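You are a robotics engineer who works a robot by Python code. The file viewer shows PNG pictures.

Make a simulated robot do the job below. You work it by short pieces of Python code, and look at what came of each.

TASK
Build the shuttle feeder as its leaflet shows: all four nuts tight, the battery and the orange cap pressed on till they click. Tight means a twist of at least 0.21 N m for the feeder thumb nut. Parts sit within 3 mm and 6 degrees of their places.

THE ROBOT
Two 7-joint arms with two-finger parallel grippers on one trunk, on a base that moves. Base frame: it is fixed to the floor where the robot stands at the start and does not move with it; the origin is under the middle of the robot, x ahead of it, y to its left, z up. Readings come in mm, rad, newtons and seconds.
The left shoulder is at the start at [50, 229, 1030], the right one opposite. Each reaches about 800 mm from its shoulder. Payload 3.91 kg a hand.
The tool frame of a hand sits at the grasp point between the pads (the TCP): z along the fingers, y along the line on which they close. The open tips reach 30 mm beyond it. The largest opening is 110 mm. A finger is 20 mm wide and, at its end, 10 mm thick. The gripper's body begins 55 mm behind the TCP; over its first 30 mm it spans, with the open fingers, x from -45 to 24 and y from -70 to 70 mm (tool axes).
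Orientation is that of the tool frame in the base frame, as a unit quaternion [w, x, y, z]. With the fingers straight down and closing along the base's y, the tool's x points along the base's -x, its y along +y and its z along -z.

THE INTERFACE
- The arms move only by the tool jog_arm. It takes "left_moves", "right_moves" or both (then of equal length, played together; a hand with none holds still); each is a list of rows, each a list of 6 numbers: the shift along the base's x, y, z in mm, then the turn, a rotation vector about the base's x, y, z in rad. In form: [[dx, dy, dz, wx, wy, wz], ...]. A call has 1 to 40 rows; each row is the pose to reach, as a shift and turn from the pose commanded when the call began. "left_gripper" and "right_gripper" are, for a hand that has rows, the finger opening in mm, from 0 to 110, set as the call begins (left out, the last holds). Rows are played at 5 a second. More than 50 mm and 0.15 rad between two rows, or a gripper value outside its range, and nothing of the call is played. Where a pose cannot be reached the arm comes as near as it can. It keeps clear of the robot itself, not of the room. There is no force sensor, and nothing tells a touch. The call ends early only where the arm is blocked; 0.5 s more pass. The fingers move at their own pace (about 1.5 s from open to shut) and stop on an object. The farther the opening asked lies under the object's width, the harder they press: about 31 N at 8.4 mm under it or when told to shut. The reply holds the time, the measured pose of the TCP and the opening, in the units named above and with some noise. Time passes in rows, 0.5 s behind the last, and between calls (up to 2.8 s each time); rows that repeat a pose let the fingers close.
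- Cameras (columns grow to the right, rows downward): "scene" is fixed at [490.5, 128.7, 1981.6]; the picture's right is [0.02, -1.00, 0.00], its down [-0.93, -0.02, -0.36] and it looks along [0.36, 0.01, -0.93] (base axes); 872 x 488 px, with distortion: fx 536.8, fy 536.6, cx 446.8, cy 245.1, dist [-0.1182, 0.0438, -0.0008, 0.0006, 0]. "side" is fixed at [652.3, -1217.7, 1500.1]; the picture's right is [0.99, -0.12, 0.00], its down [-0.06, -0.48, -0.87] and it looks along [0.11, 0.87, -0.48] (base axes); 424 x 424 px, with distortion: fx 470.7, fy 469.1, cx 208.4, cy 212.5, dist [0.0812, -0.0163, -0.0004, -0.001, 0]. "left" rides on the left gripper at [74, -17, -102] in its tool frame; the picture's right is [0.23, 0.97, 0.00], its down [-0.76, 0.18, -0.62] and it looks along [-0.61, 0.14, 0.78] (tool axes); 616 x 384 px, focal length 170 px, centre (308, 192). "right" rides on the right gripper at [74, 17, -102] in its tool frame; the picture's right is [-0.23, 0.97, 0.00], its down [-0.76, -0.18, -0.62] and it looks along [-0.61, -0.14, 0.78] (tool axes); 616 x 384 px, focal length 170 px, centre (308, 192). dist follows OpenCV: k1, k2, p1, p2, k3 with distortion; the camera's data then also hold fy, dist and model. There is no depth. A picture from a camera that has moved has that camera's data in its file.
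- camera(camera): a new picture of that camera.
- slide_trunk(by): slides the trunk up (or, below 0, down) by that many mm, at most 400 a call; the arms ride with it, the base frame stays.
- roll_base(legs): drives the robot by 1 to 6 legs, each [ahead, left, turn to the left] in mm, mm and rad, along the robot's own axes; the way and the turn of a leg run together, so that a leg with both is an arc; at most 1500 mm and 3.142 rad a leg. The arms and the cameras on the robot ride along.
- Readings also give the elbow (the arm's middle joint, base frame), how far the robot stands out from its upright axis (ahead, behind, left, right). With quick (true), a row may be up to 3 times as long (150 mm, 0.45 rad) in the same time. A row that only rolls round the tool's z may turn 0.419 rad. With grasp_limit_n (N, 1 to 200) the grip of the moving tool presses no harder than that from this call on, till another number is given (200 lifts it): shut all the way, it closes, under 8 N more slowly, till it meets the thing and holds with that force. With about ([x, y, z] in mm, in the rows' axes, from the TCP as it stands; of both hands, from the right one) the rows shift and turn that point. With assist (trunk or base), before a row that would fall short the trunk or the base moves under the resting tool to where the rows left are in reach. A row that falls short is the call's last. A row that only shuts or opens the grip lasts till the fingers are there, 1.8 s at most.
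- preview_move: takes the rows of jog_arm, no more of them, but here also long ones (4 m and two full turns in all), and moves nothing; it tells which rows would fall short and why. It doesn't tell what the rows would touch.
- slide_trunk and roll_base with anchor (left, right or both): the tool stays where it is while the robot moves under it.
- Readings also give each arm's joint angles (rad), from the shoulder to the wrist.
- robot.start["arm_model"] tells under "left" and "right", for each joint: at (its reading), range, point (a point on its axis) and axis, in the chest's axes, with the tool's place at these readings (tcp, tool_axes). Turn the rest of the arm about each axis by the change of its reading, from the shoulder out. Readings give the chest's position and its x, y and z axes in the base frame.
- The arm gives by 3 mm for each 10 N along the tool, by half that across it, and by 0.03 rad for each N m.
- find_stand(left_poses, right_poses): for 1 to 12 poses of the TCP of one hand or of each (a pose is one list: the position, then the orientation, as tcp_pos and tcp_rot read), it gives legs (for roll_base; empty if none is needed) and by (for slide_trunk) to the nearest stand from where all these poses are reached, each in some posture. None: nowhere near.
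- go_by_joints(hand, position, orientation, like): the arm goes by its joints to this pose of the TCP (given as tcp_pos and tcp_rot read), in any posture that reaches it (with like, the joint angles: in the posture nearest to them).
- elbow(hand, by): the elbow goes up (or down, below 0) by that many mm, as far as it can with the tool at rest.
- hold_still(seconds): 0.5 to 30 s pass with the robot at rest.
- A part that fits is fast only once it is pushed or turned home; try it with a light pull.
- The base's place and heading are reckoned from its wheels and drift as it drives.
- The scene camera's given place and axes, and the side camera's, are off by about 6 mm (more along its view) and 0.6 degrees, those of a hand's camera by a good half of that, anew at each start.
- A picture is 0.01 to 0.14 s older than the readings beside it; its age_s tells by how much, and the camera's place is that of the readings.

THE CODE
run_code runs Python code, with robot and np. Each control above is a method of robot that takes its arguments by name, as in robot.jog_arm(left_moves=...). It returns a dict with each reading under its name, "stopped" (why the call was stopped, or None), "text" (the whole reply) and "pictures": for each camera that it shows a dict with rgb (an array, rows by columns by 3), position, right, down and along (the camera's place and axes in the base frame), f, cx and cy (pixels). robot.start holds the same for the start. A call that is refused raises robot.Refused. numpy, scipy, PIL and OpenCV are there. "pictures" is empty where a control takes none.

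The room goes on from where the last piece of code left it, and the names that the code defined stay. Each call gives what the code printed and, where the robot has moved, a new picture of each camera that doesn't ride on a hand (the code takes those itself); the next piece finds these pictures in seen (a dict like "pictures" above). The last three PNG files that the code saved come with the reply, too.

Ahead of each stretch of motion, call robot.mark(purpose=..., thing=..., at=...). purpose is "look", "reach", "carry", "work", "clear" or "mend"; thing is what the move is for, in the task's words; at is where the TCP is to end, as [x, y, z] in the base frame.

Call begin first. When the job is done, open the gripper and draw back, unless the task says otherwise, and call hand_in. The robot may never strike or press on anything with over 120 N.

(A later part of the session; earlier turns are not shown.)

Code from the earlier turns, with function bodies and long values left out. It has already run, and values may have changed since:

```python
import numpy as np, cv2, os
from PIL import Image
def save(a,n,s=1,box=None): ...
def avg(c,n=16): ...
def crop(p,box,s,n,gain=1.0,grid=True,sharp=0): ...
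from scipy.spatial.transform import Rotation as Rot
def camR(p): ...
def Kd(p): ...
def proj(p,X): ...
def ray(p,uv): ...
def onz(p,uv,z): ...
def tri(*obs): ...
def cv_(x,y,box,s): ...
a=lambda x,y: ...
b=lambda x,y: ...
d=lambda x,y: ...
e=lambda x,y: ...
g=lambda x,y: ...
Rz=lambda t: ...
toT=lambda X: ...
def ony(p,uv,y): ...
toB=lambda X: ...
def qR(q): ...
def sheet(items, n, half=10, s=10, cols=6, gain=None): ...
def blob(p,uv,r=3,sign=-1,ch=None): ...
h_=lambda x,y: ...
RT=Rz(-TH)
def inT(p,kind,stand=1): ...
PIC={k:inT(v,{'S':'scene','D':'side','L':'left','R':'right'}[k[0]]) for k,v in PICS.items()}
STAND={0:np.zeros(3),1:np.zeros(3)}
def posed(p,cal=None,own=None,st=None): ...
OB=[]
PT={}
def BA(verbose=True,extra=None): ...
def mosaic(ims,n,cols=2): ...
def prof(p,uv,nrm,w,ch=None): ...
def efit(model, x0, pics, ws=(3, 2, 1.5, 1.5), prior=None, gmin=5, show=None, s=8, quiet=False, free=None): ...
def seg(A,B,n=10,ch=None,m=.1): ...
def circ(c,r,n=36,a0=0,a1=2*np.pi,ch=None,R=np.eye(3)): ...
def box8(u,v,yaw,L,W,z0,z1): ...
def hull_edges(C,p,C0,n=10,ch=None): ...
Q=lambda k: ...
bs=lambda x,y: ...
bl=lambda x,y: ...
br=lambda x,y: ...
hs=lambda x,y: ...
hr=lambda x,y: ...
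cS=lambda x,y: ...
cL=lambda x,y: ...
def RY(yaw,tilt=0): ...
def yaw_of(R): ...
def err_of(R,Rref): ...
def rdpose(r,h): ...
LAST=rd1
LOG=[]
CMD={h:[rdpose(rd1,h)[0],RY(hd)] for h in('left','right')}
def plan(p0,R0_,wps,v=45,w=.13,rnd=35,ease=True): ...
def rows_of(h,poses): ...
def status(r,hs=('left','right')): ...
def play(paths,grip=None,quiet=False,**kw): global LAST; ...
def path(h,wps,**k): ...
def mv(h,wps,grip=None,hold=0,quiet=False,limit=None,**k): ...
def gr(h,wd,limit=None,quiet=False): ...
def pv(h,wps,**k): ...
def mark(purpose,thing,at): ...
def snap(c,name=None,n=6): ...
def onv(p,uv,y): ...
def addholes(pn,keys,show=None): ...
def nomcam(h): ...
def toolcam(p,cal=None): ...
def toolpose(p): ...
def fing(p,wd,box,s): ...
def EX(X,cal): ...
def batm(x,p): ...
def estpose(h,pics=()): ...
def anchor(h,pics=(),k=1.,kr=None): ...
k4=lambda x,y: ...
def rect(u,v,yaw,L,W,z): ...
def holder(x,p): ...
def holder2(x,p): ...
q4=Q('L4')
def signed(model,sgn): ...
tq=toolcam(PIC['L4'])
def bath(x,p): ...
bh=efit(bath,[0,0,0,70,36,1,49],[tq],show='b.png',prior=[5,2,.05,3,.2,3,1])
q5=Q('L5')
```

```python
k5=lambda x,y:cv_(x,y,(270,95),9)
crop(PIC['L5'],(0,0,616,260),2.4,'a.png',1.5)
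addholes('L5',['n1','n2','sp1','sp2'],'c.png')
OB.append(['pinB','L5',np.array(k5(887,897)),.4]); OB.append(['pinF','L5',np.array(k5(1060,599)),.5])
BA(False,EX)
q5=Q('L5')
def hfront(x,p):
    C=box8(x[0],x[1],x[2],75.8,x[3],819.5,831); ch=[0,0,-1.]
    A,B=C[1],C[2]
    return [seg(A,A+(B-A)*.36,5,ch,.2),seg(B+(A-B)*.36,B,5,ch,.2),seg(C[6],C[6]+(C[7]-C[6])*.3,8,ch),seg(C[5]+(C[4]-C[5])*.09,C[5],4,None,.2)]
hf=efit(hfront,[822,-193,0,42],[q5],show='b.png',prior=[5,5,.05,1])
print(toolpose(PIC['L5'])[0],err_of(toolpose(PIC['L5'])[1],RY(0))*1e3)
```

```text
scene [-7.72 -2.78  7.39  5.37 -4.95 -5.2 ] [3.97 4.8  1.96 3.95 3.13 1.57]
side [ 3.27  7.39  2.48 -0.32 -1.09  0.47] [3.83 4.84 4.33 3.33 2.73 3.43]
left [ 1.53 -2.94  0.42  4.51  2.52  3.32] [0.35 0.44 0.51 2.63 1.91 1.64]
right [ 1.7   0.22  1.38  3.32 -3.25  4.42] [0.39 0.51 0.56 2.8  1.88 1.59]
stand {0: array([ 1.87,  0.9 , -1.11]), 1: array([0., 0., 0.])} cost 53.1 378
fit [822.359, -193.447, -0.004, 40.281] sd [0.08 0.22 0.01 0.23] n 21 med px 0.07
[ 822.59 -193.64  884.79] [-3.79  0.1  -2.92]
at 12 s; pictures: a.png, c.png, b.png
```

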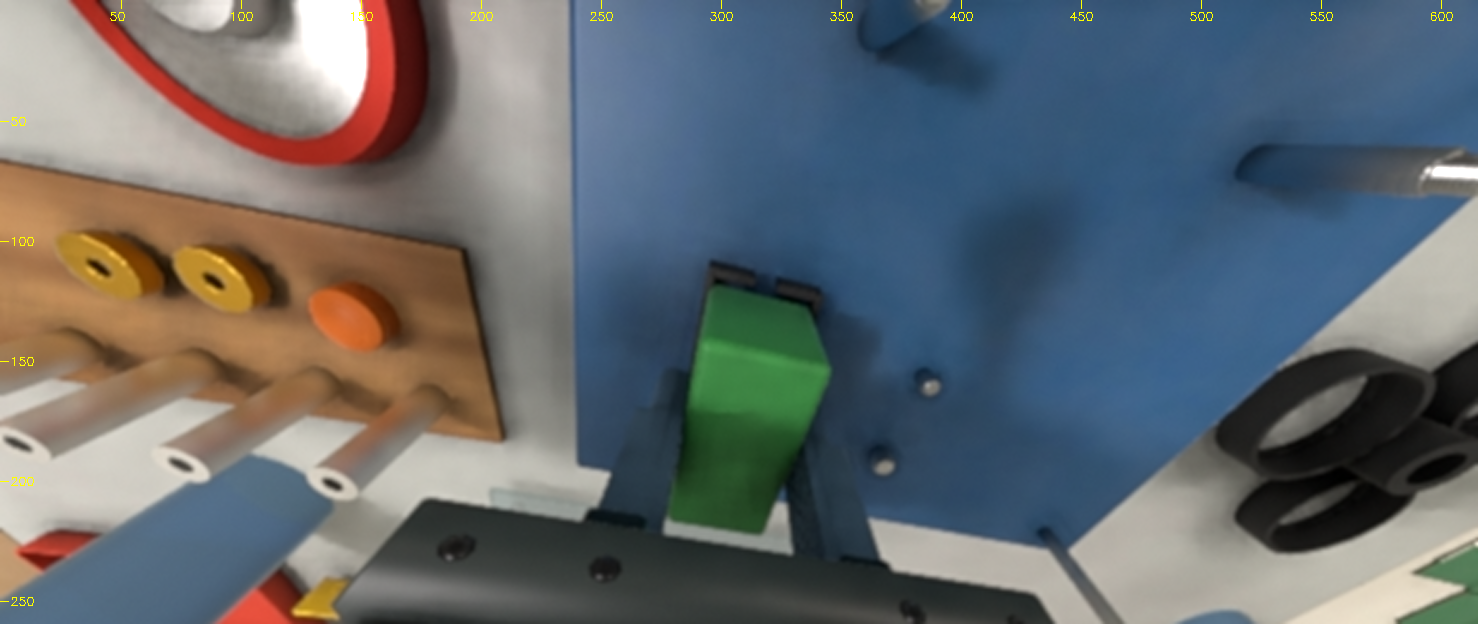

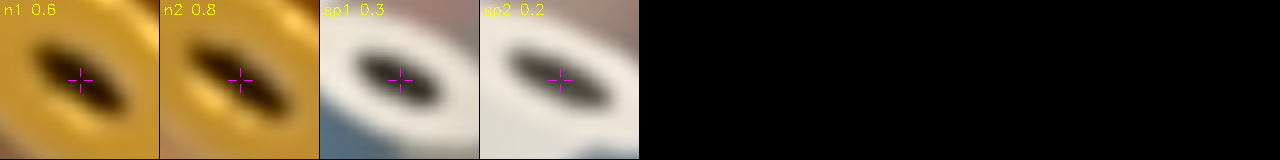

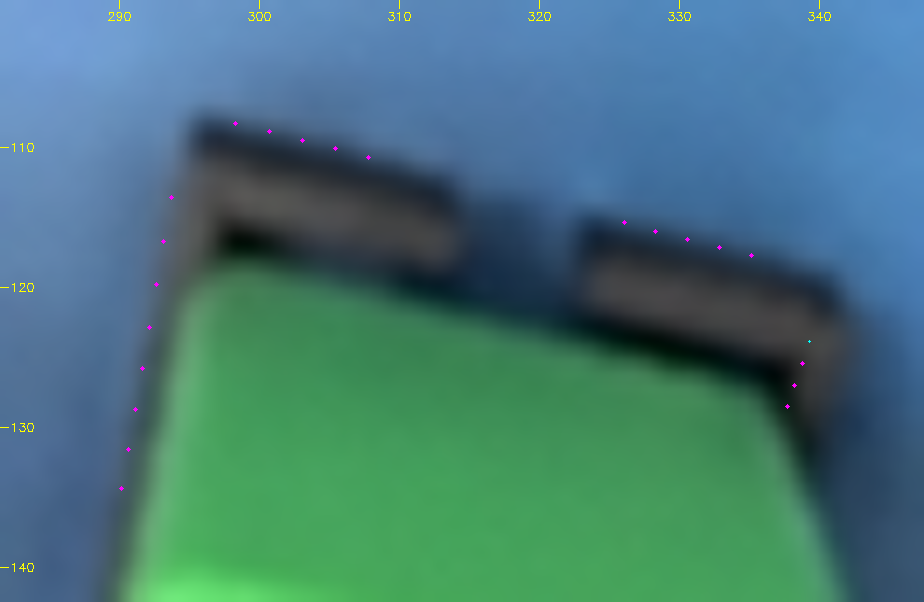

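```python
for uv in [(314,116.3),(323,118.4),(294.6,110.8),(342.2,122.2),(297.3,115.3),(339,125)]: print(onz(q5,uv,831))
anchor('left',[PIC['L5']]*2,kr=.5)
mark('work','battery',[821.8,-192.7,869])
mv('left',[([821.8,-192.7,882],RY(0),10),([821.8,-192.7,872],None,5)],rnd=1)
snap('left','L6')
crop(PIC['L6'],(270,95,390,215),9,'a.png',2.2)
print(toolpose(PIC['L6'])[0],err_of(toolpose(PIC['L6'])[1],RY(0))*1e3)
```

```text
[ 784.86 -196.28  831.  ]
[ 784.75 -188.34  831.  ]
[ 784.36 -213.15  831.  ]
[ 783.96 -171.24  831.  ]
[ 787.32 -210.28  831.  ]
[ 786.84 -173.14  831.  ]
anchor left [ 1.21 -0.96 -0.07] [-4.15  0.66 -3.68]
L pos [ 823.38 -192.75  876.2 ] d [ 1.58 -0.05  4.2 ] yaw -0.007 rerr [-5.6  2.9 -6.7] w 35.7 J [1.684, 0.141, -1.607, 1.599, 1.684, -1.545, 1.426] elb [ 760.  101. 1068.]
t 13.0 chest [ 409.57 -159.   1036.1 ] stopped None
[ 823.06 -192.81  874.85] [-2.78  1.36 -5.04]
at 13 s; pictures: scene, side, a.png
```

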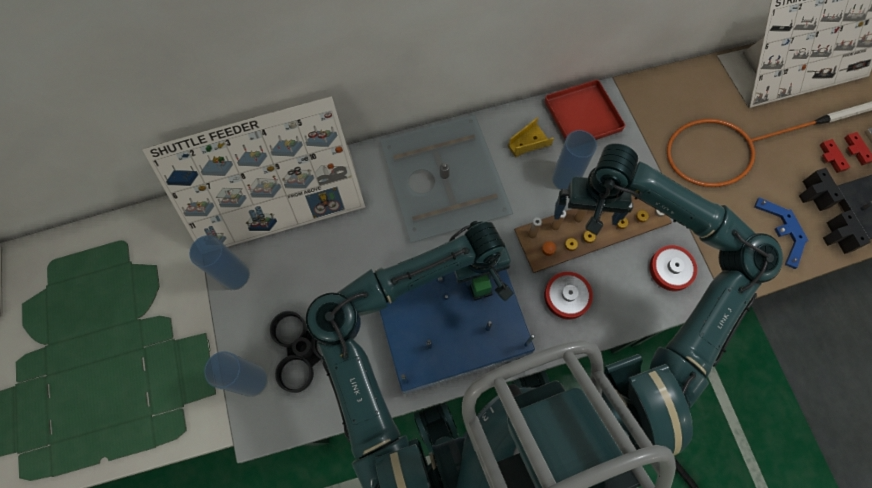

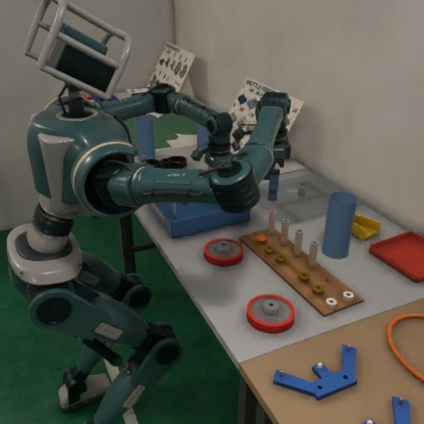

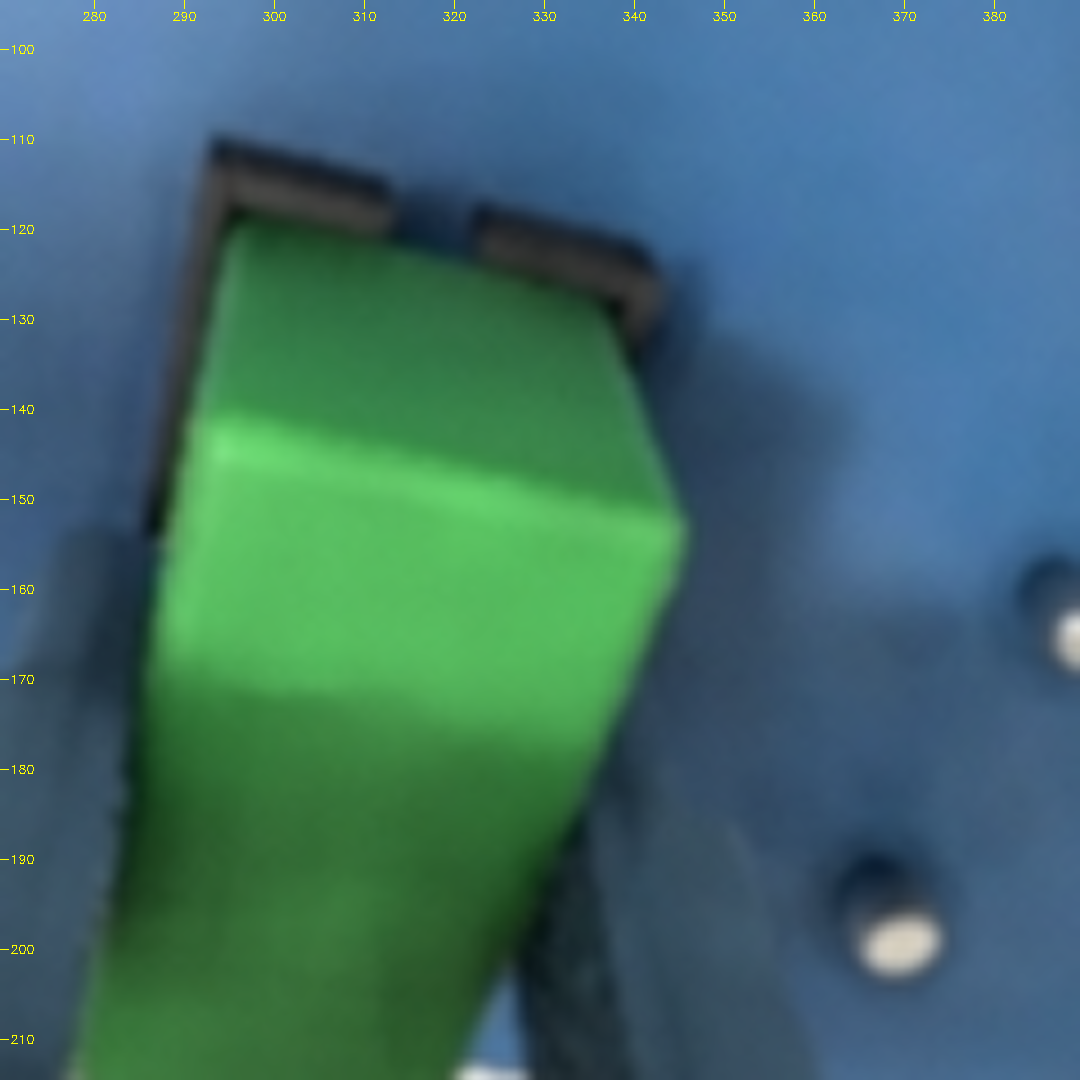

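```python
mv('left',[([822.3,-192.7,860],None,4)],hold=1)
snap('left','L7')
crop(PIC['L7'],(270,95,390,215),9,'a.png',2.2)
print(toolpose(PIC['L7'])[0],err_of(toolpose(PIC['L7'])[1],RY(0))*1e3)
bh2=efit(bath,bh,[toolcam(PIC['L7'])],prior=[5,2,.05,.1,.1,3,3])
```

```text
L pos [ 822.65 -192.1   870.  ] d [ 0.35  0.6  10.  ] yaw -0.003 rerr [-2.6 -3.6 -2.7] w 35.7 J [1.696, 0.138, -1.632, 1.597, 1.693, -1.522, 1.428] elb [ 761.  103. 1071.]
t 14.3 chest [ 408.7  -157.46 1033.8 ] stopped None
[ 822.55 -193.71  869.31] [-0.79 -4.34 -4.82]
fit [-0.609, 0.61, -0.004, 68.521, 35.924, 0.933, 58.34] sd [0.21 0.11 0.   0.1  0.1  0.24 0.9 ] n 54 med px 0.12
at 14 s; pictures: scene, side, a.png
```

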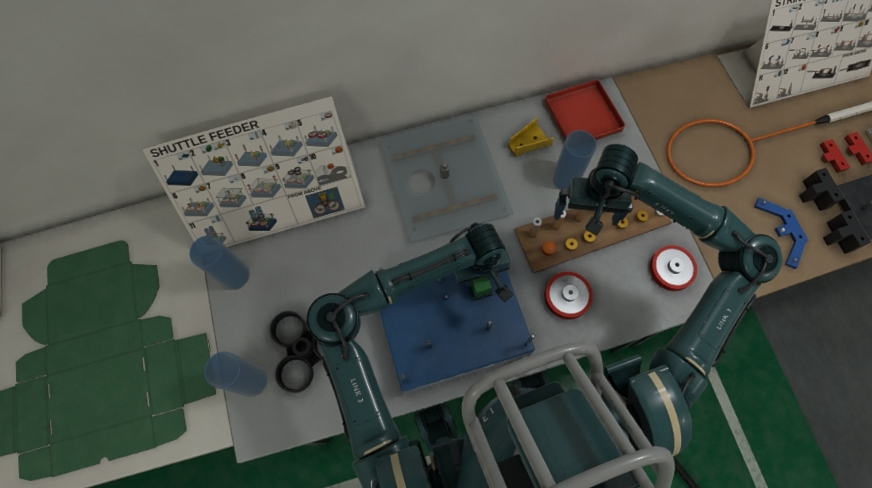

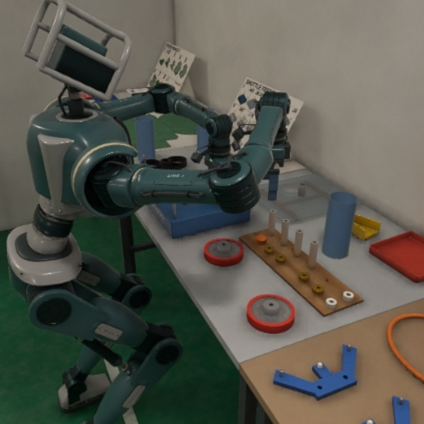

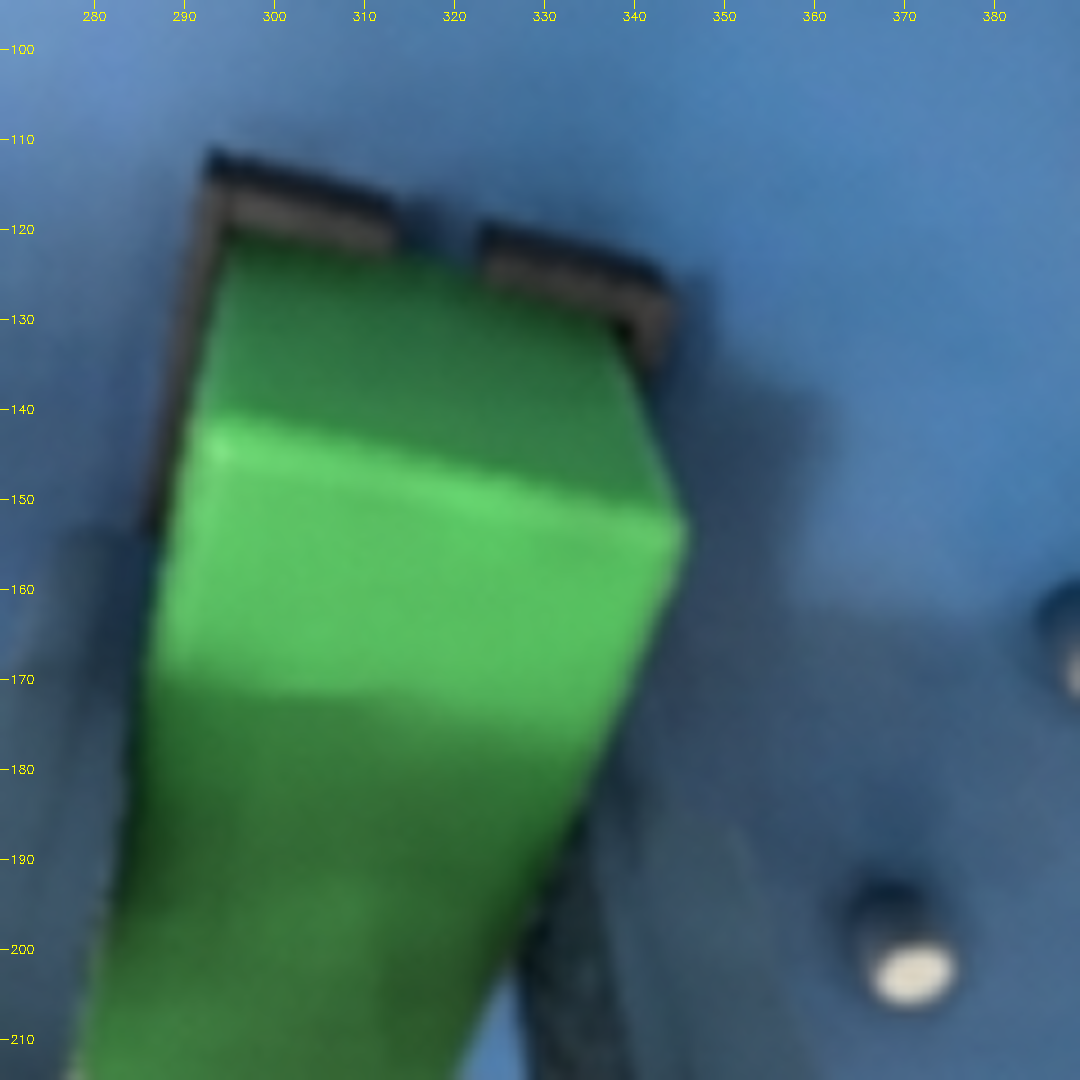

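```python
mv('left',[([822.3,-192.7,872],None,5)],hold=1)
snap('left','L8')
print(toolpose(PIC['L8'])[0])
def shift(pa,pb,box):
    A=pa['f32'][box[1]:box[3],box[0]:box[2]].mean(2).astype(np.float32); B=pb['f32'].mean(2).astype(np.float32)
    M=np.float32([[1,0,box[0]],[0,1,box[1]]]); cc,M=cv2.findTransformECC(A,B,M,cv2.MOTION_TRANSLATION,(3,100,1e-6),None,1)
    return np.array([M[0,2]-box[0],M[1,2]-box[1]]),round(cc,3)
for k in ['L6','L8']: print(k,shift(PIC['L7'],PIC[k],(358,188,380,210)),shift(PIC['L7'],PIC[k],(286,105,316,120)))
```

```text
L pos [ 822.68 -192.    870.  ] d [ 0.38  0.7  -2.  ] yaw -0.003 rerr [-2.6 -3.6 -2.7] w 35.7 J [1.698, 0.141, -1.63, 1.604, 1.693, -1.524, 1.431] elb [ 763.  101. 1071.]
t 15.4 chest [ 410.24 -159.53 1032.2 ] stopped None
[ 822.55 -193.63  869.29]
L6 (array([-1.42, -3.27], dtype=float32), 0.995) (array([ 0.42, -1.64], dtype=float32), 0.992)
L8 (array([-0.08, -0.03], dtype=float32), 0.999) (array([-0.05, -0.01], dtype=float32), 0.999)
at 15 s; pictures: scene, side
```

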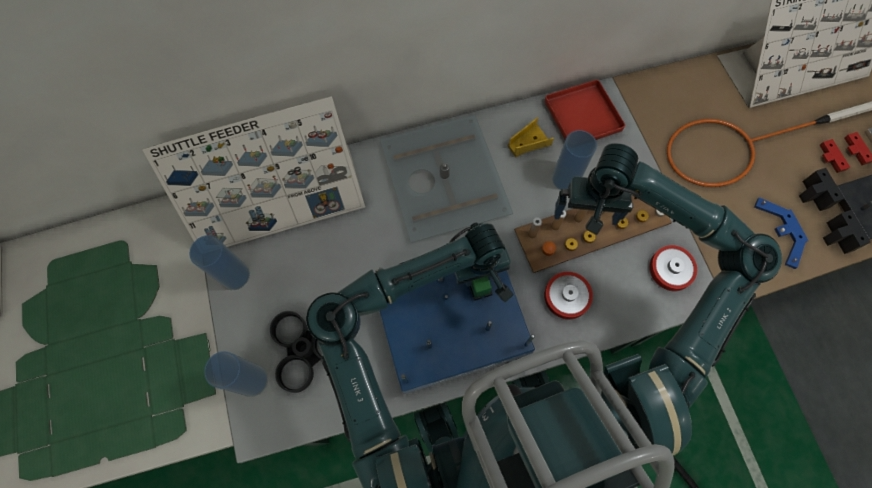

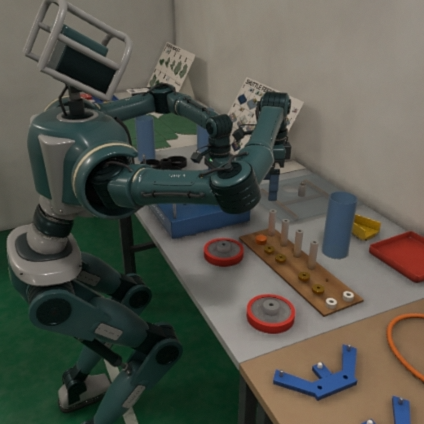

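```python
mv('left',[([822.3,-192.7,874.7],None,5)],hold=1)
snap('left','L8')
print(toolpose(PIC['L8'])[0])
for k in ['L8']: print(k,shift(PIC['L7'],PIC[k],(358,188,380,210)),shift(PIC['L7'],PIC[k],(286,105,316,120)),shift(PIC['L7'],PIC[k],(325,140,352,165)),shift(PIC['L7'],PIC[k],(20,90,170,150)))
```

```text
L pos [ 822.71 -191.91  870.4 ] d [ 0.41  0.79 -4.3 ] yaw -0.003 rerr [-4.3 -1.4 -2.7] w 35.7 J [1.698, 0.143, -1.627, 1.606, 1.695, -1.525, 1.431] elb [ 762.  104. 1073.]
t 15.9 chest [ 410.77 -159.18 1032.3 ] stopped None
[ 822.24 -191.55  869.83]
L8 (array([-0.08, -0.08], dtype=float32), 0.999) (array([-0.06, -0.15], dtype=float32), 0.999) (array([-0.15, -0.08], dtype=float32), 0.994) (array([0.45, 0.11], dtype=float32), 0.994)
at 16 s; pictures: scene, side
```

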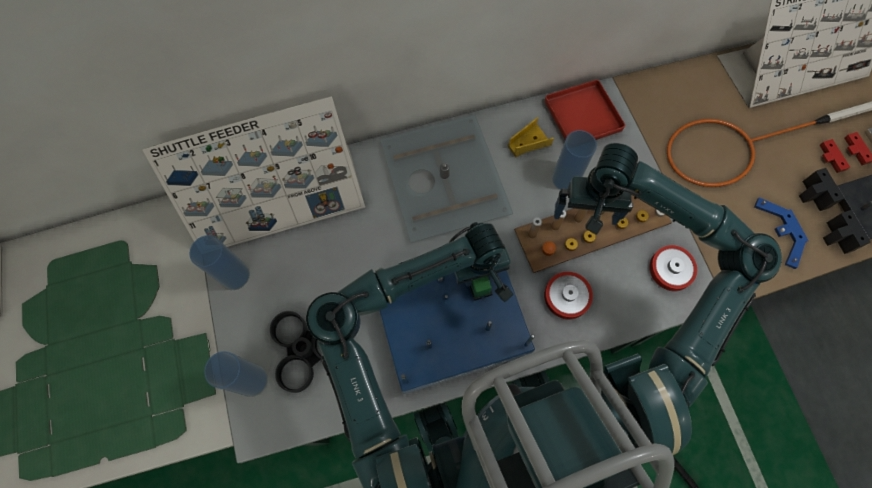

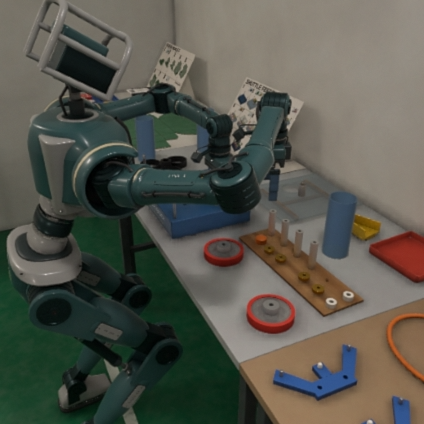

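```python
mark('clear','battery',[830,110,985])
play({'left':[(np.array([822.3,-192.7,870.]),CMD['left'][1])]*2+plan(np.array([822.3,-192.7,870.]),CMD['left'][1],[([822.3,-190,975],None),([830,110,985],RY(0))],rnd=45)},{'left':60})
snap('left','L9'); snap('right','R9'); S9=snap('scene','S9',12); snap('side','D9',12)
crop(PIC['L9'],(0,0,616,260),2.4,'a.png',1.5)
print(robot.find_stand(right_poses=[[float(v) for v in np.r_[RT.T@[1159,-447,798],np.roll(Rot.from_matrix(RT.T@RY(-1.365)).as_quat(),1)]]])['text'])
```

```text
L pos [830.4  109.17 983.5 ] d [ 0.4  -0.83 -1.5 ] yaw -0.003 rerr [-4.3 -1.4 -2.7] w 59.9 J [1.857, 0.97, -1.477, 1.836, 1.822, -1.84, 0.881] elb [ 634.  319. 1090.]
t 19.5 chest [ 410.15 -157.51 1030.5 ] stopped None
legs: [[0.0, -225.0, 0.0], [0.0, 0.0, 1.571]]
by: 0.0
at 20 s; pictures: scene, side, a.png
```

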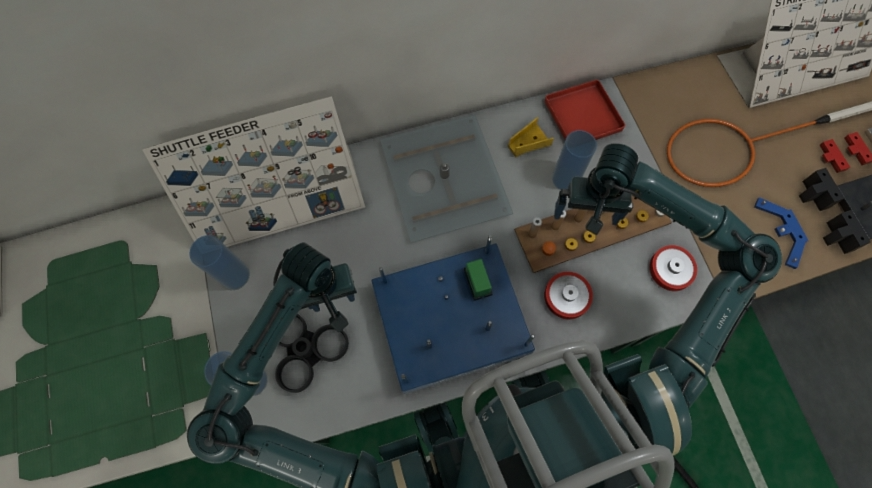

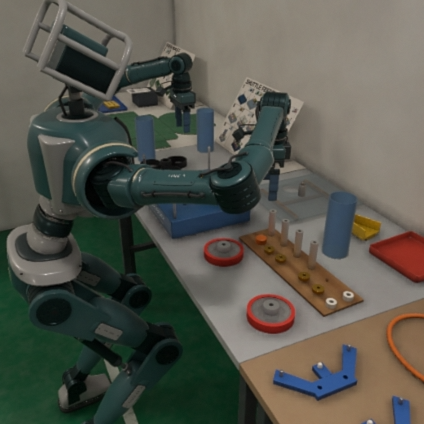

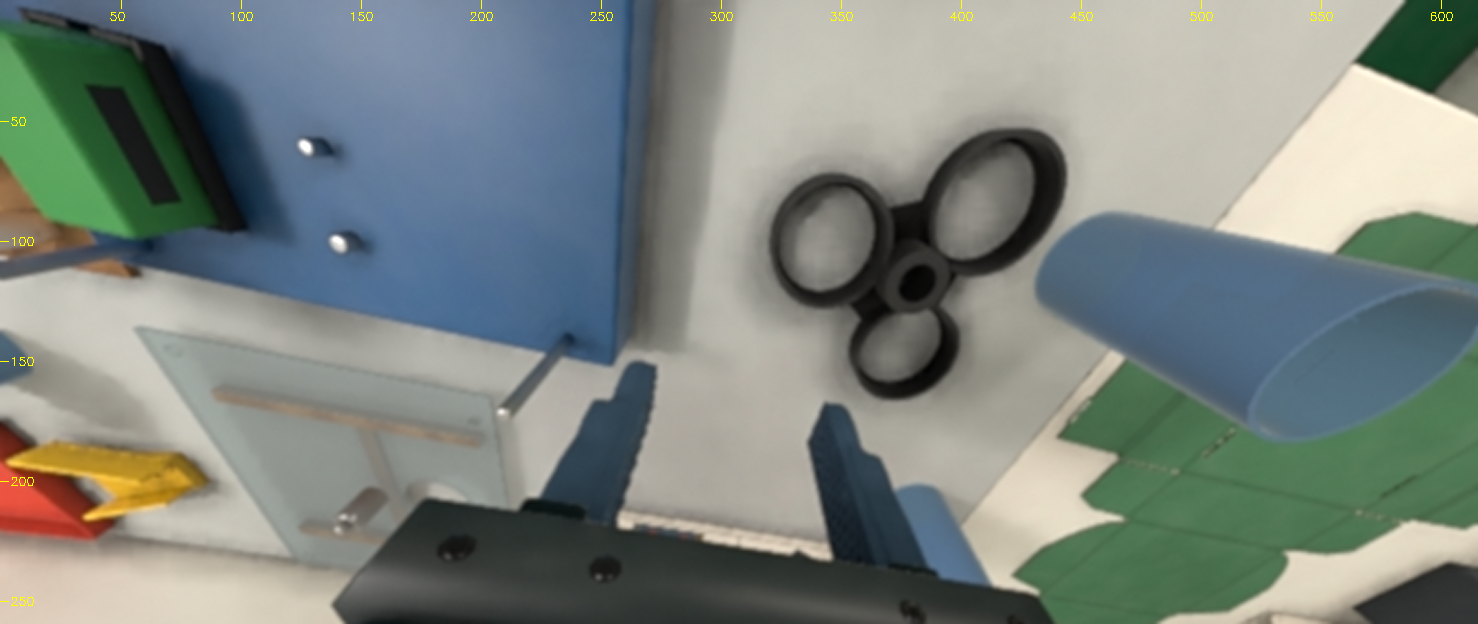

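```python
im=crop(PIC['D9'],(0,60,260,424),3.5,None,1.8)
q=Q('D9')
def dot(im,q,P3,box,s,col,lab=None):
    u=proj(q,P3)[0]; c=(int((u[0]-box[0]+.5)*s),int((u[1]-box[1]+.5)*s)); cv2.circle(im,c,3,col,-1)
    if lab: cv2.putText(im,lab,(c[0]+4,c[1]-3),0,.4,col,1)
for z in range(500,1300,100):
    for u_ in (400,500): dot(im,q,[u_,-160,z],(0,60),3.5,(255,255,0) if u_==400 else (255,0,255),'%d,%d'%(u_,z))
for v_ in range(-400,101,100): dot(im,q,[470,v_,757],(0,60),3.5,(0,255,255))
Image.fromarray(im).save('a.png')
im=crop(PIC['S9'],(330,300,730,488),3.5,None,2.4); q=Q('S9')
for v_ in (-260,-160,-60):
    for u_ in (450,500,550): dot(im,q,[u_,v_,1050],(330,300),3.5,(255,0,255),'%d,%d'%(u_,v_))
Image.fromarray(im).save('b.png')
print(LAST['stands out'])
```

```text
[481.0, 295.0, 538.0, 543.0]
at 20 s; pictures: a.png, b.png
```

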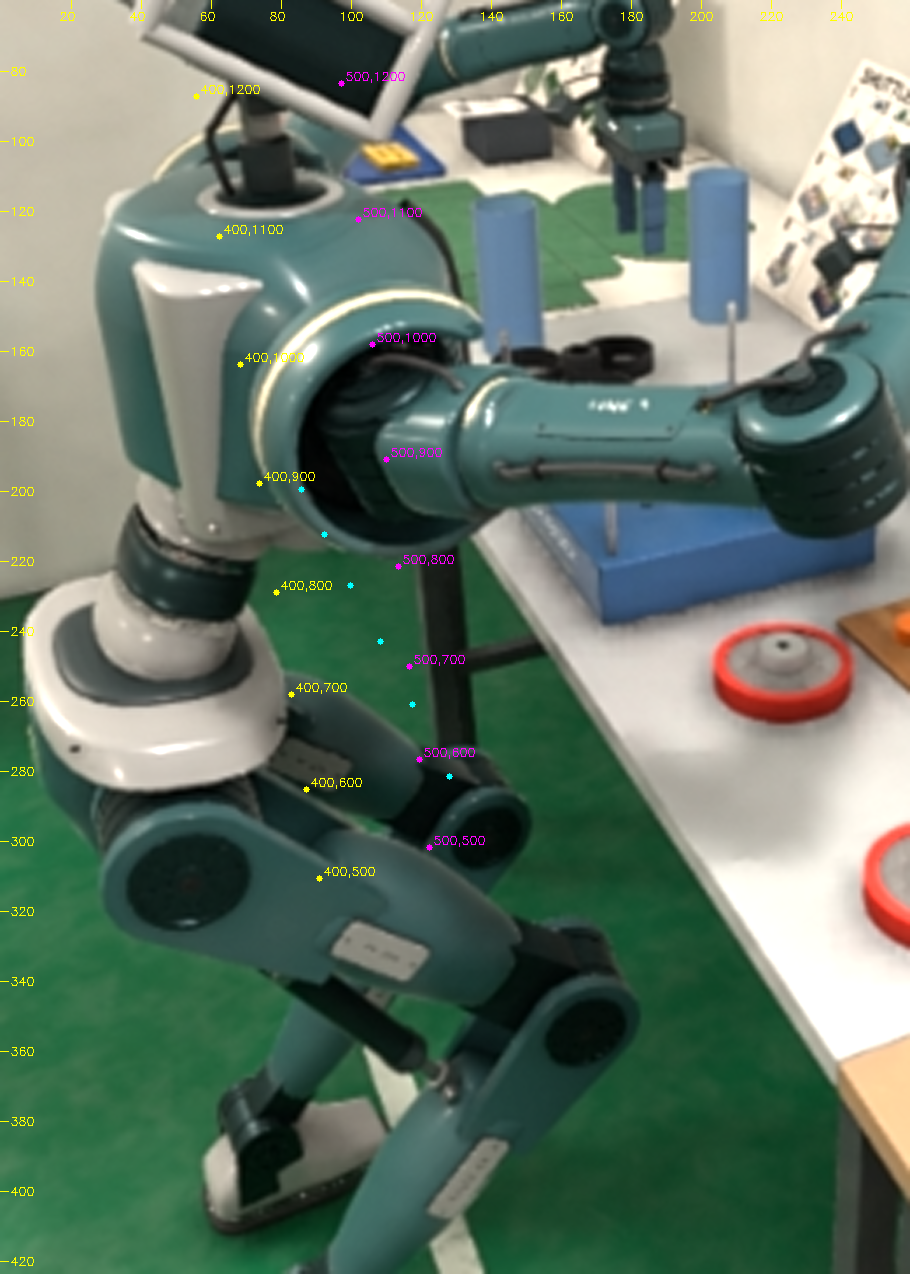

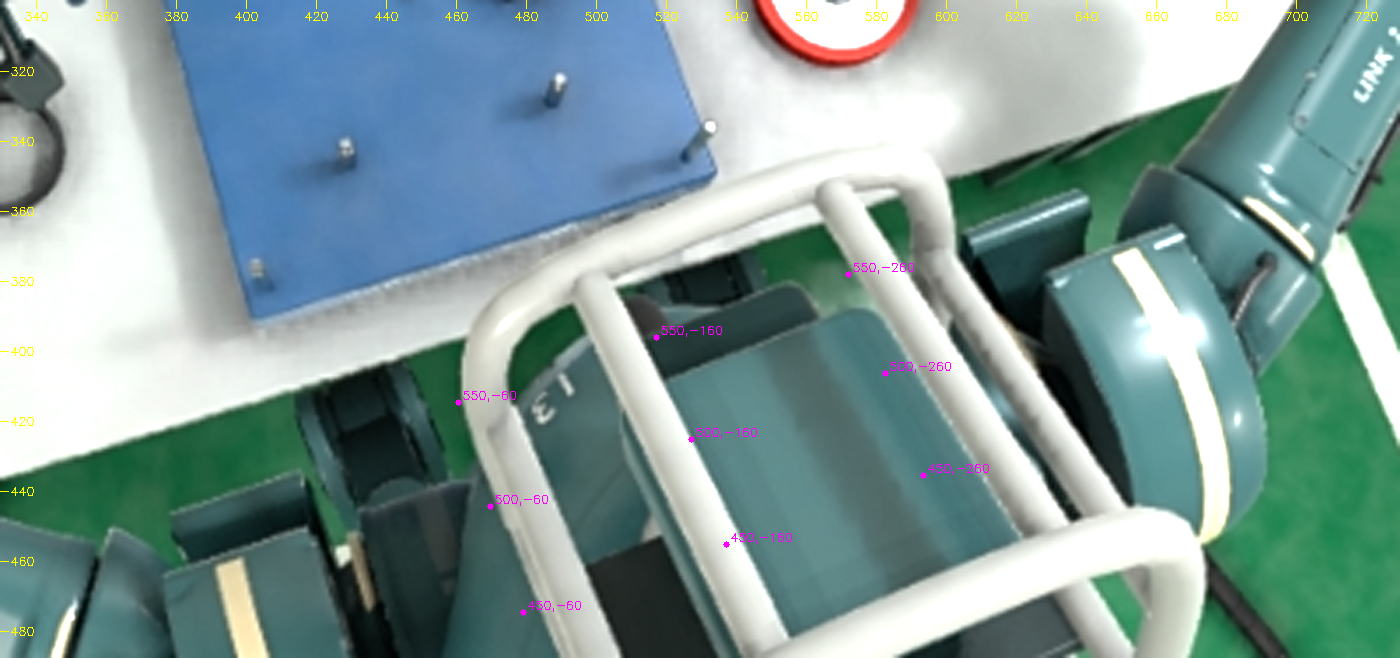

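```python
def rebase(r0,r1,dz=None):
    # carry the commanded poses along with the body
    for h in CMD:
        p0,Ra=rdpose(r0,h); p1,Rb=rdpose(r1,h); dy=yaw_of(Rb)-yaw_of(Ra)
        CMD[h]=[CMD[h][0]+(p1-p0),Rz(dy)@CMD[h][1]]
mark('reach','chute',[980,-428,1090])
r0=LAST
r=robot.slide_trunk(by=100); print(r['stopped'], r['chest position'], r['trunk travel left (down, up)'])
D10=snap('side',None,4)
im=crop(D10,(0,30,260,424),3,None,1.8); q=posed(D10)
for z in range(500,1300,100):
    for u_ in (470,526): dot(im,q,[u_,-160,z],(0,30),3,(255,255,0) if u_==470 else (255,0,255),'%d,%d'%(u_,z))
for v_ in range(-400,101,100): dot(im,q,[470,v_,757],(0,30),3,(0,255,255))
dot(im,q,[526,-249,915],(0,30),3,(255,0,0),'post')
Image.fromarray(im).save('a.png')
LAST=r; rebase(r0,r); status(r)
```

```text
None [439.4, -24.3, 1134.1] [-355.0, 148.0]
L pos [ 829.77  109.16 1083.6 ] d [ 0.4  -0.83 -1.5 ] yaw -0.003 rerr [-4.3 -1.4 -2.7] w 59.9 J [1.841, 0.972, -1.468, 1.84, 1.813, -1.84, 0.883] elb [ 636.  320. 1188.]
R pos [ 849.17 -431.08 1087.5 ] d [ 0.22 -0.24  0.13] yaw -0.402 rerr [ 0.7  3.1 -1.1] w 109.9 J [1.923, 1.009, -1.562, 1.789, -1.312, 1.824, -1.901] elb [ 644. -634. 1199.]
t 21.4 chest [ 410.73 -158.01 1134.1 ] stopped None
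at 21 s; pictures: scene, side, a.png
```

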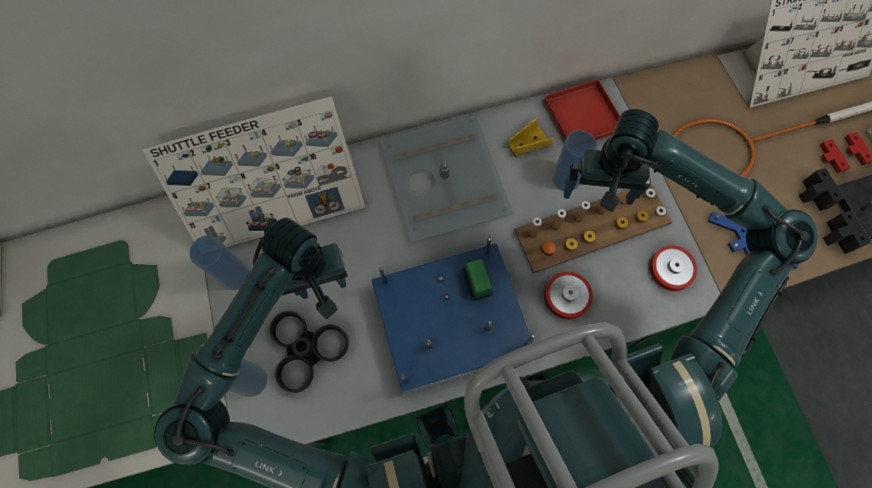

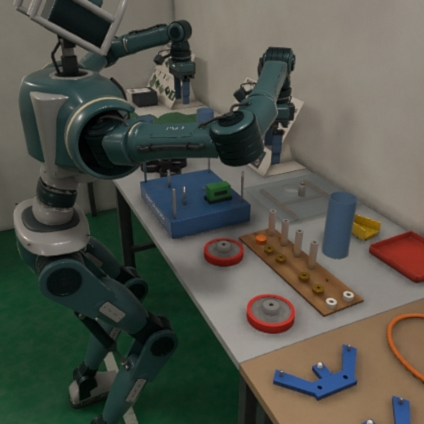

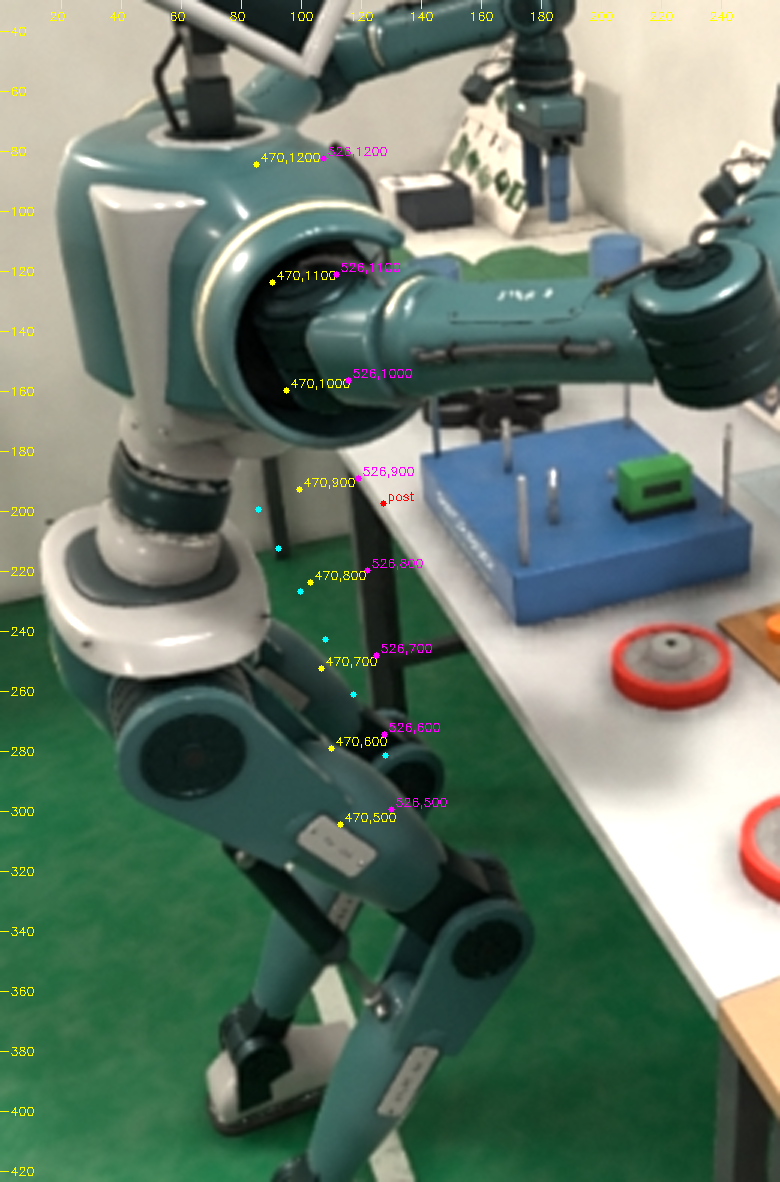

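```python
r0=LAST
r=robot.roll_base(legs=[[130,0,0]]); print(r['text'])
LAST=r; rebase(r0,r); status(r)
CUR=2; STAND[2]=np.zeros(3)
snap('right','R10'); snap('left','L10')
pv('right',[([1159,-447,975],RY(-1.3)),([1159,-447,880],RY(-1.365)),([1159,-447,798],None)])
crop(PIC['R10'],(0,0,616,260),2.4,'a.png',1.4); crop(PIC['L10'],(0,0,616,260),2.4,'b.png',1.4)
```

```text
time: 25.1
left_tcp_pos: [809.0, 376.8, 1084.6]
left_tcp_rot: [0.001, -0.154, 0.988, -0.002]
left_width: 59.9
left_joint angles: [1.843, 0.97, -1.466, 1.838, 1.815, -1.841, 0.883]
left_elbow: [556.2, 513.7, 1189.8]
right_tcp_pos: [993.4, -132.7, 1088.5]
right_tcp_rot: [0.0, 0.045, 0.999, 0.002]
right_width: 109.9
right_joint angles: [1.923, 1.007, -1.562, 1.789, -1.311, 1.826, -1.901]
right_elbow: [857.1, -386.9, 1198.9]
trunk travel left (down, up): [-355.0, 148.0]
robot x, y, heading: [492.9, -8.5, 0.339]
stands out: [482.0, 295.0, 538.0, 543.0]
chest position: [492.3, -8.7, 1134.4]
chest axes: [[0.9443, 0.3291, 0.0], [-0.3291, 0.9443, 0.0], [0.0, 0.0, 1.0]]
stopped in leg 1: the robot was blocked (the scanner: something stands in the base's way); the commanded pose is now the measured one
L pos [ 885.61  110.28 1084.6 ] d [ 0.4  -0.83 -1.5 ] yaw -0.003 rerr [-4.3 -1.4 -2.7] w 59.9 J [1.843, 0.97, -1.466, 1.838, 1.815, -1.841, 0.883] elb [ 687.  318. 1190.]
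R pos [ 904.71 -431.23 1088.5 ] d [ 0.22 -0.24  0.13] yaw -0.402 rerr [ 1.2 -1.3 -1.1] w 109.9 J [1.923, 1.007, -1.562, 1.789, -1.311, 1.826, -1.901] elb [ 697. -631. 1199.]
t 25.1 chest [ 465.86 -159.4  1134.4 ] stopped stopped in leg 1: the robot was blocked (the scanner: something stands in the base's way); the commanded pose is now the measured one
right hand would fall short: row 8, 9, 10, 11, 12, 13 (row 8: the arm is stretched; short by 30.0 mm and 0.105 rad; no clear posture reaches the last pose from here; it does with the base 100.0 mm ahead and 0.0 to the left; with assist the robot looks for a place from which the rows are in reach)
at 25 s; pictures: scene, side, a.png, b.png
```

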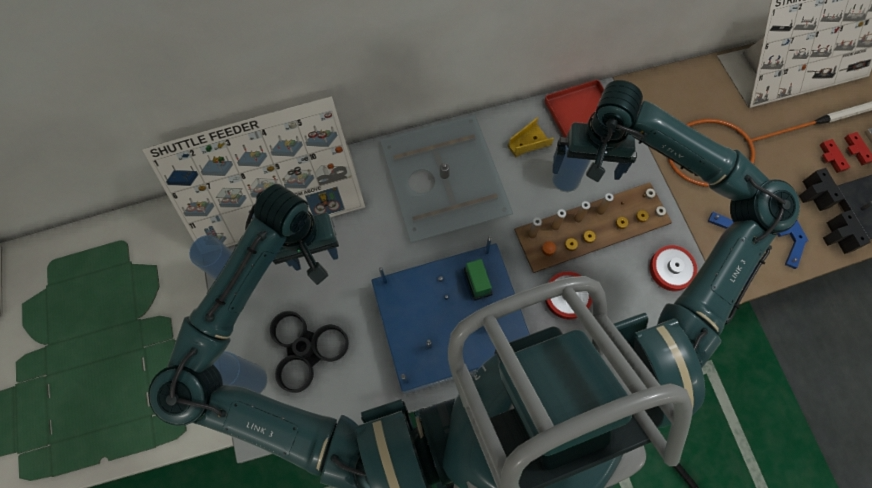

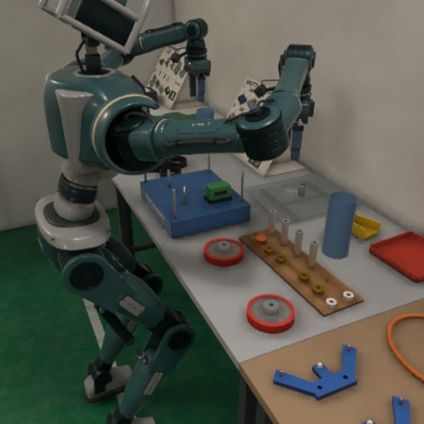

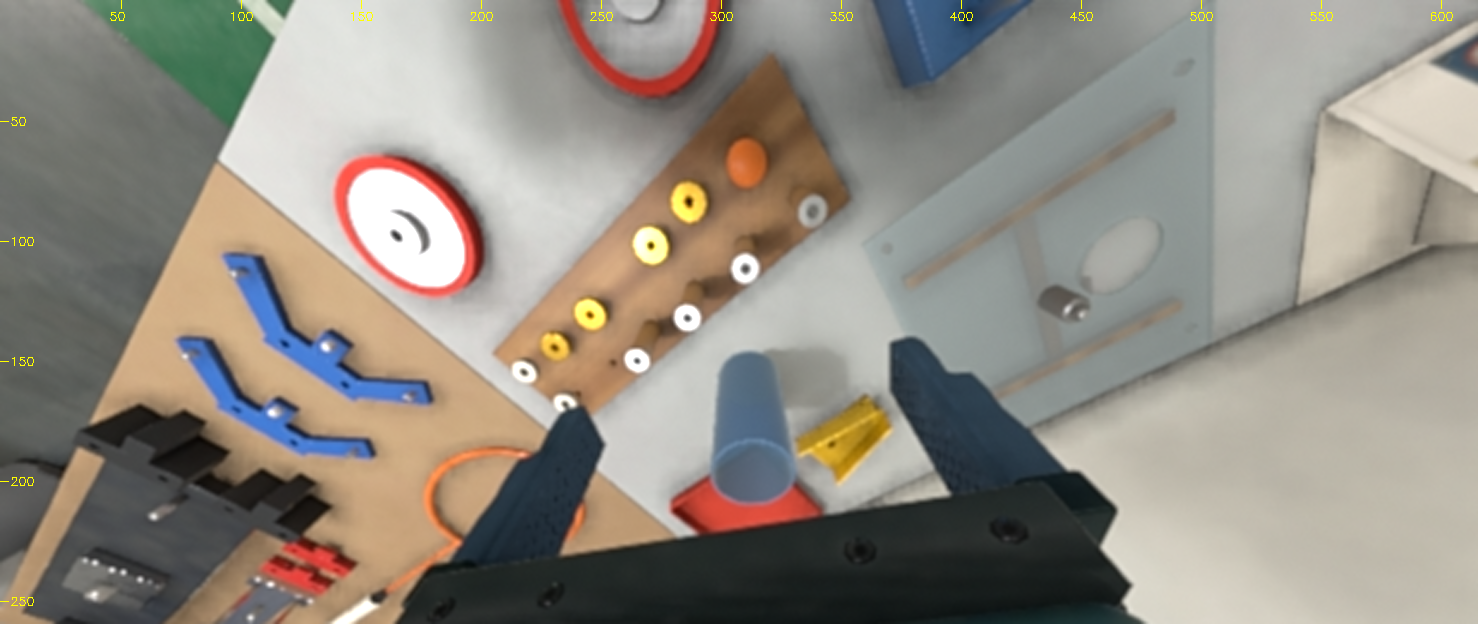

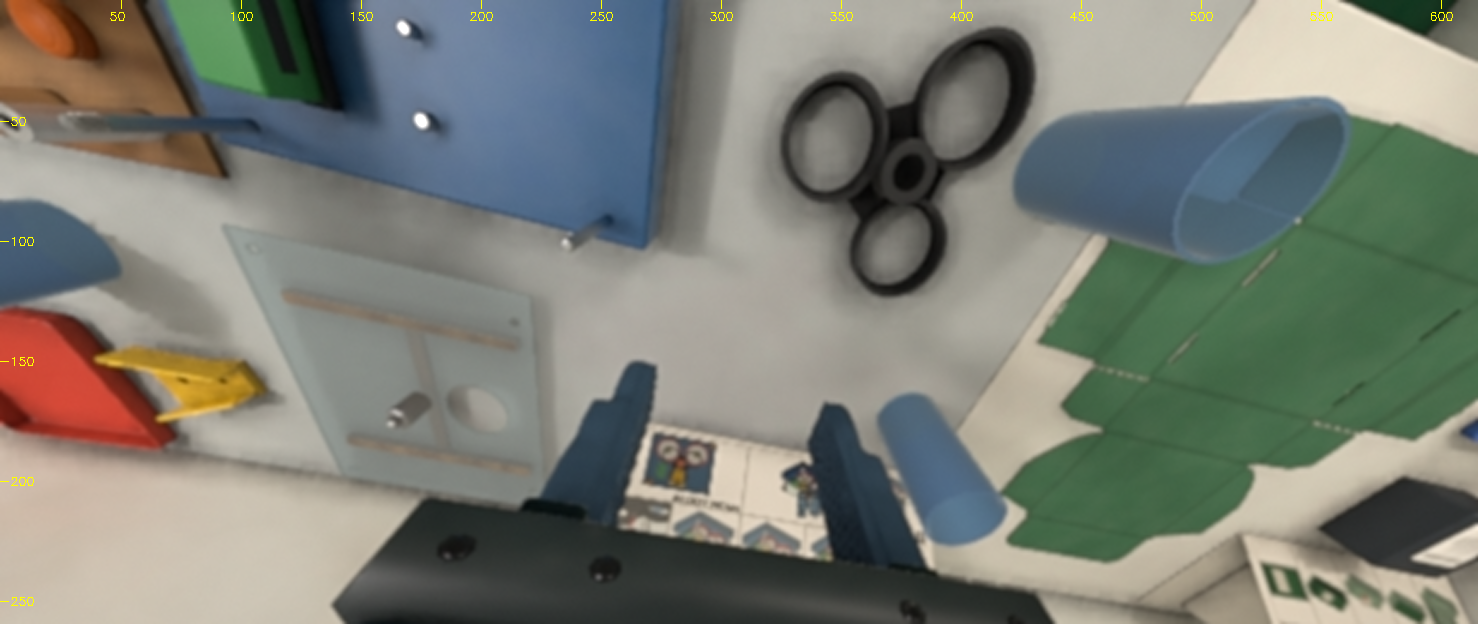

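```python
def pose7(p,R): return [float(v) for v in np.r_[RT.T@np.array(p,float),np.roll(Rot.from_matrix(RT.T@R).as_quat(),1)]]
for p_ in [[1159,-447,798],[1140,-447,798],[1120,-447,798],[1100,-447,798],[1159,-400,798],[1159,-300,798],[1127,-208,810]]:
    print(p_,robot.find_stand(right_poses=[pose7(p_,RY(-1.365))])['text'].replace('\n',' '))
print(robot.find_stand(left_poses=[pose7([1159,-447,798],RY(-1.365))])['text'].replace('\n',' '))
AM=robot.start['arm_model']
def fk(h,q):
    m=AM[h]; R=np.eye(3); t=np.zeros(3); pts=[]
    for i in range(7):
        a_=np.array(m['axis'][i]); a_=a_/np.linalg.norm(a_); p_=np.array(m['point'][i]); pts.append(R@p_+t)
        Ri=Rot.from_rotvec(a_*(q[i]-m['at'][i])).as_matrix(); t=t+R@(p_-Ri@p_); R=R@Ri
    return R@np.array(m['tcp'])+t,R@np.array(m['tool_axes']).T,np.array(pts)
def chest(r): return RT@np.array(r['chest position']),RT@np.array(r['chest axes']).T
def fkw(h,r):
    p,R,pts=fk(h,r[h+'_joint angles']); c,C=chest(r); return c+C@p,C@R
for rr,cm in LOG: print(fkw('left',rr)[0]-rdpose(rr,'left')[0],err_of(fkw('left',rr)[1],rdpose(rr,'left')[1])*1e3,fkw('right',rr)[0]-rdpose(rr,'right')[0])
for j4 in [0.035,.2,.3,.4,.5,.6]:
    q=list(AM['right']['at']); q[3]=j4; pts=fk('right',q)[2]; print(j4,np.linalg.norm(pts[5]-pts[1]))
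```

```text
[1159, -447, 798] legs: [[-75.0, -150.0, 0.0], [0.0, 0.0, 1.047]] by: -300.0
[1140, -447, 798] legs: [[-75.0, -150.0, 0.0], [0.0, 0.0, 1.047]] by: -300.0
[1120, -447, 798] legs: [[-75.0, -150.0, 0.0], [0.0, 0.0, 1.047]] by: -300.0
[1100, -447, 798] legs: [[-75.0, -150.0, 0.0], [0.0, 0.0, 1.047]] by: -300.0
[1159, -400, 798] legs: [[-75.0, -225.0, 0.0], [0.0, 0.0, 1.571]] by: -100.0
[1159, -300, 798] legs: [[-75.0, 75.0, 0.0], [0.0, 0.0, 1.047]] by: -100.0
[1127, -208, 810] legs: [[-75.0, 75.0, 0.0], [0.0, 0.0, 1.047]] by: -100.0
legs: [[-75.0, -225.0, 0.0], [0.0, 0.0, -1.571]] by: -100.0
[-1.08 -1.46 -1.77] [-1.91  2.03 -0.66] [-1.11 -1.38 -0.79]
[-0.99 -1.73 -1.26] [-1.22 -0.6  -1.92] [-1.05 -1.5  -0.79]
[-1.08 -1.31 -1.2 ] [-1.94 -1.18 -0.88] [-1.31 -1.79 -0.95]
[0.2  0.07 0.43] [-0.94 -1.42 -1.72] [-0.49 -0.8  -0.33]
[-1.88  0.69  0.43] [ 0.67 -2.15  0.65] [-0.49 -0.8  -0.33]
[-0.8  -0.24 -0.38] [ 2.6  -2.02  0.93] [-0.6  -0.93 -0.53]
[-0.    0.17  0.37] [0.01 1.12 1.27] [-0.3   0.72  0.71]
[ 0.17 -1.21 -0.76] [ 1.17  1.21 -0.06] [ 0.09 -0.45 -1.08]
[ 0.04 -0.79 -0.45] [ 0.76  1.45 -0.35] [0.99 0.23 0.68]
[-0.45  1.09 -1.67] [ 1.36  0.28 -1.85] [-0.57  0.71 -2.82]
0.035 610.5297902219341
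0.2 610.8765949507875
0.3 609.0639196940341
0.4 605.7293197225499
0.5 600.8811367511065
0.6 594.5314990968636
at 25 s; pictures: scene, side
```

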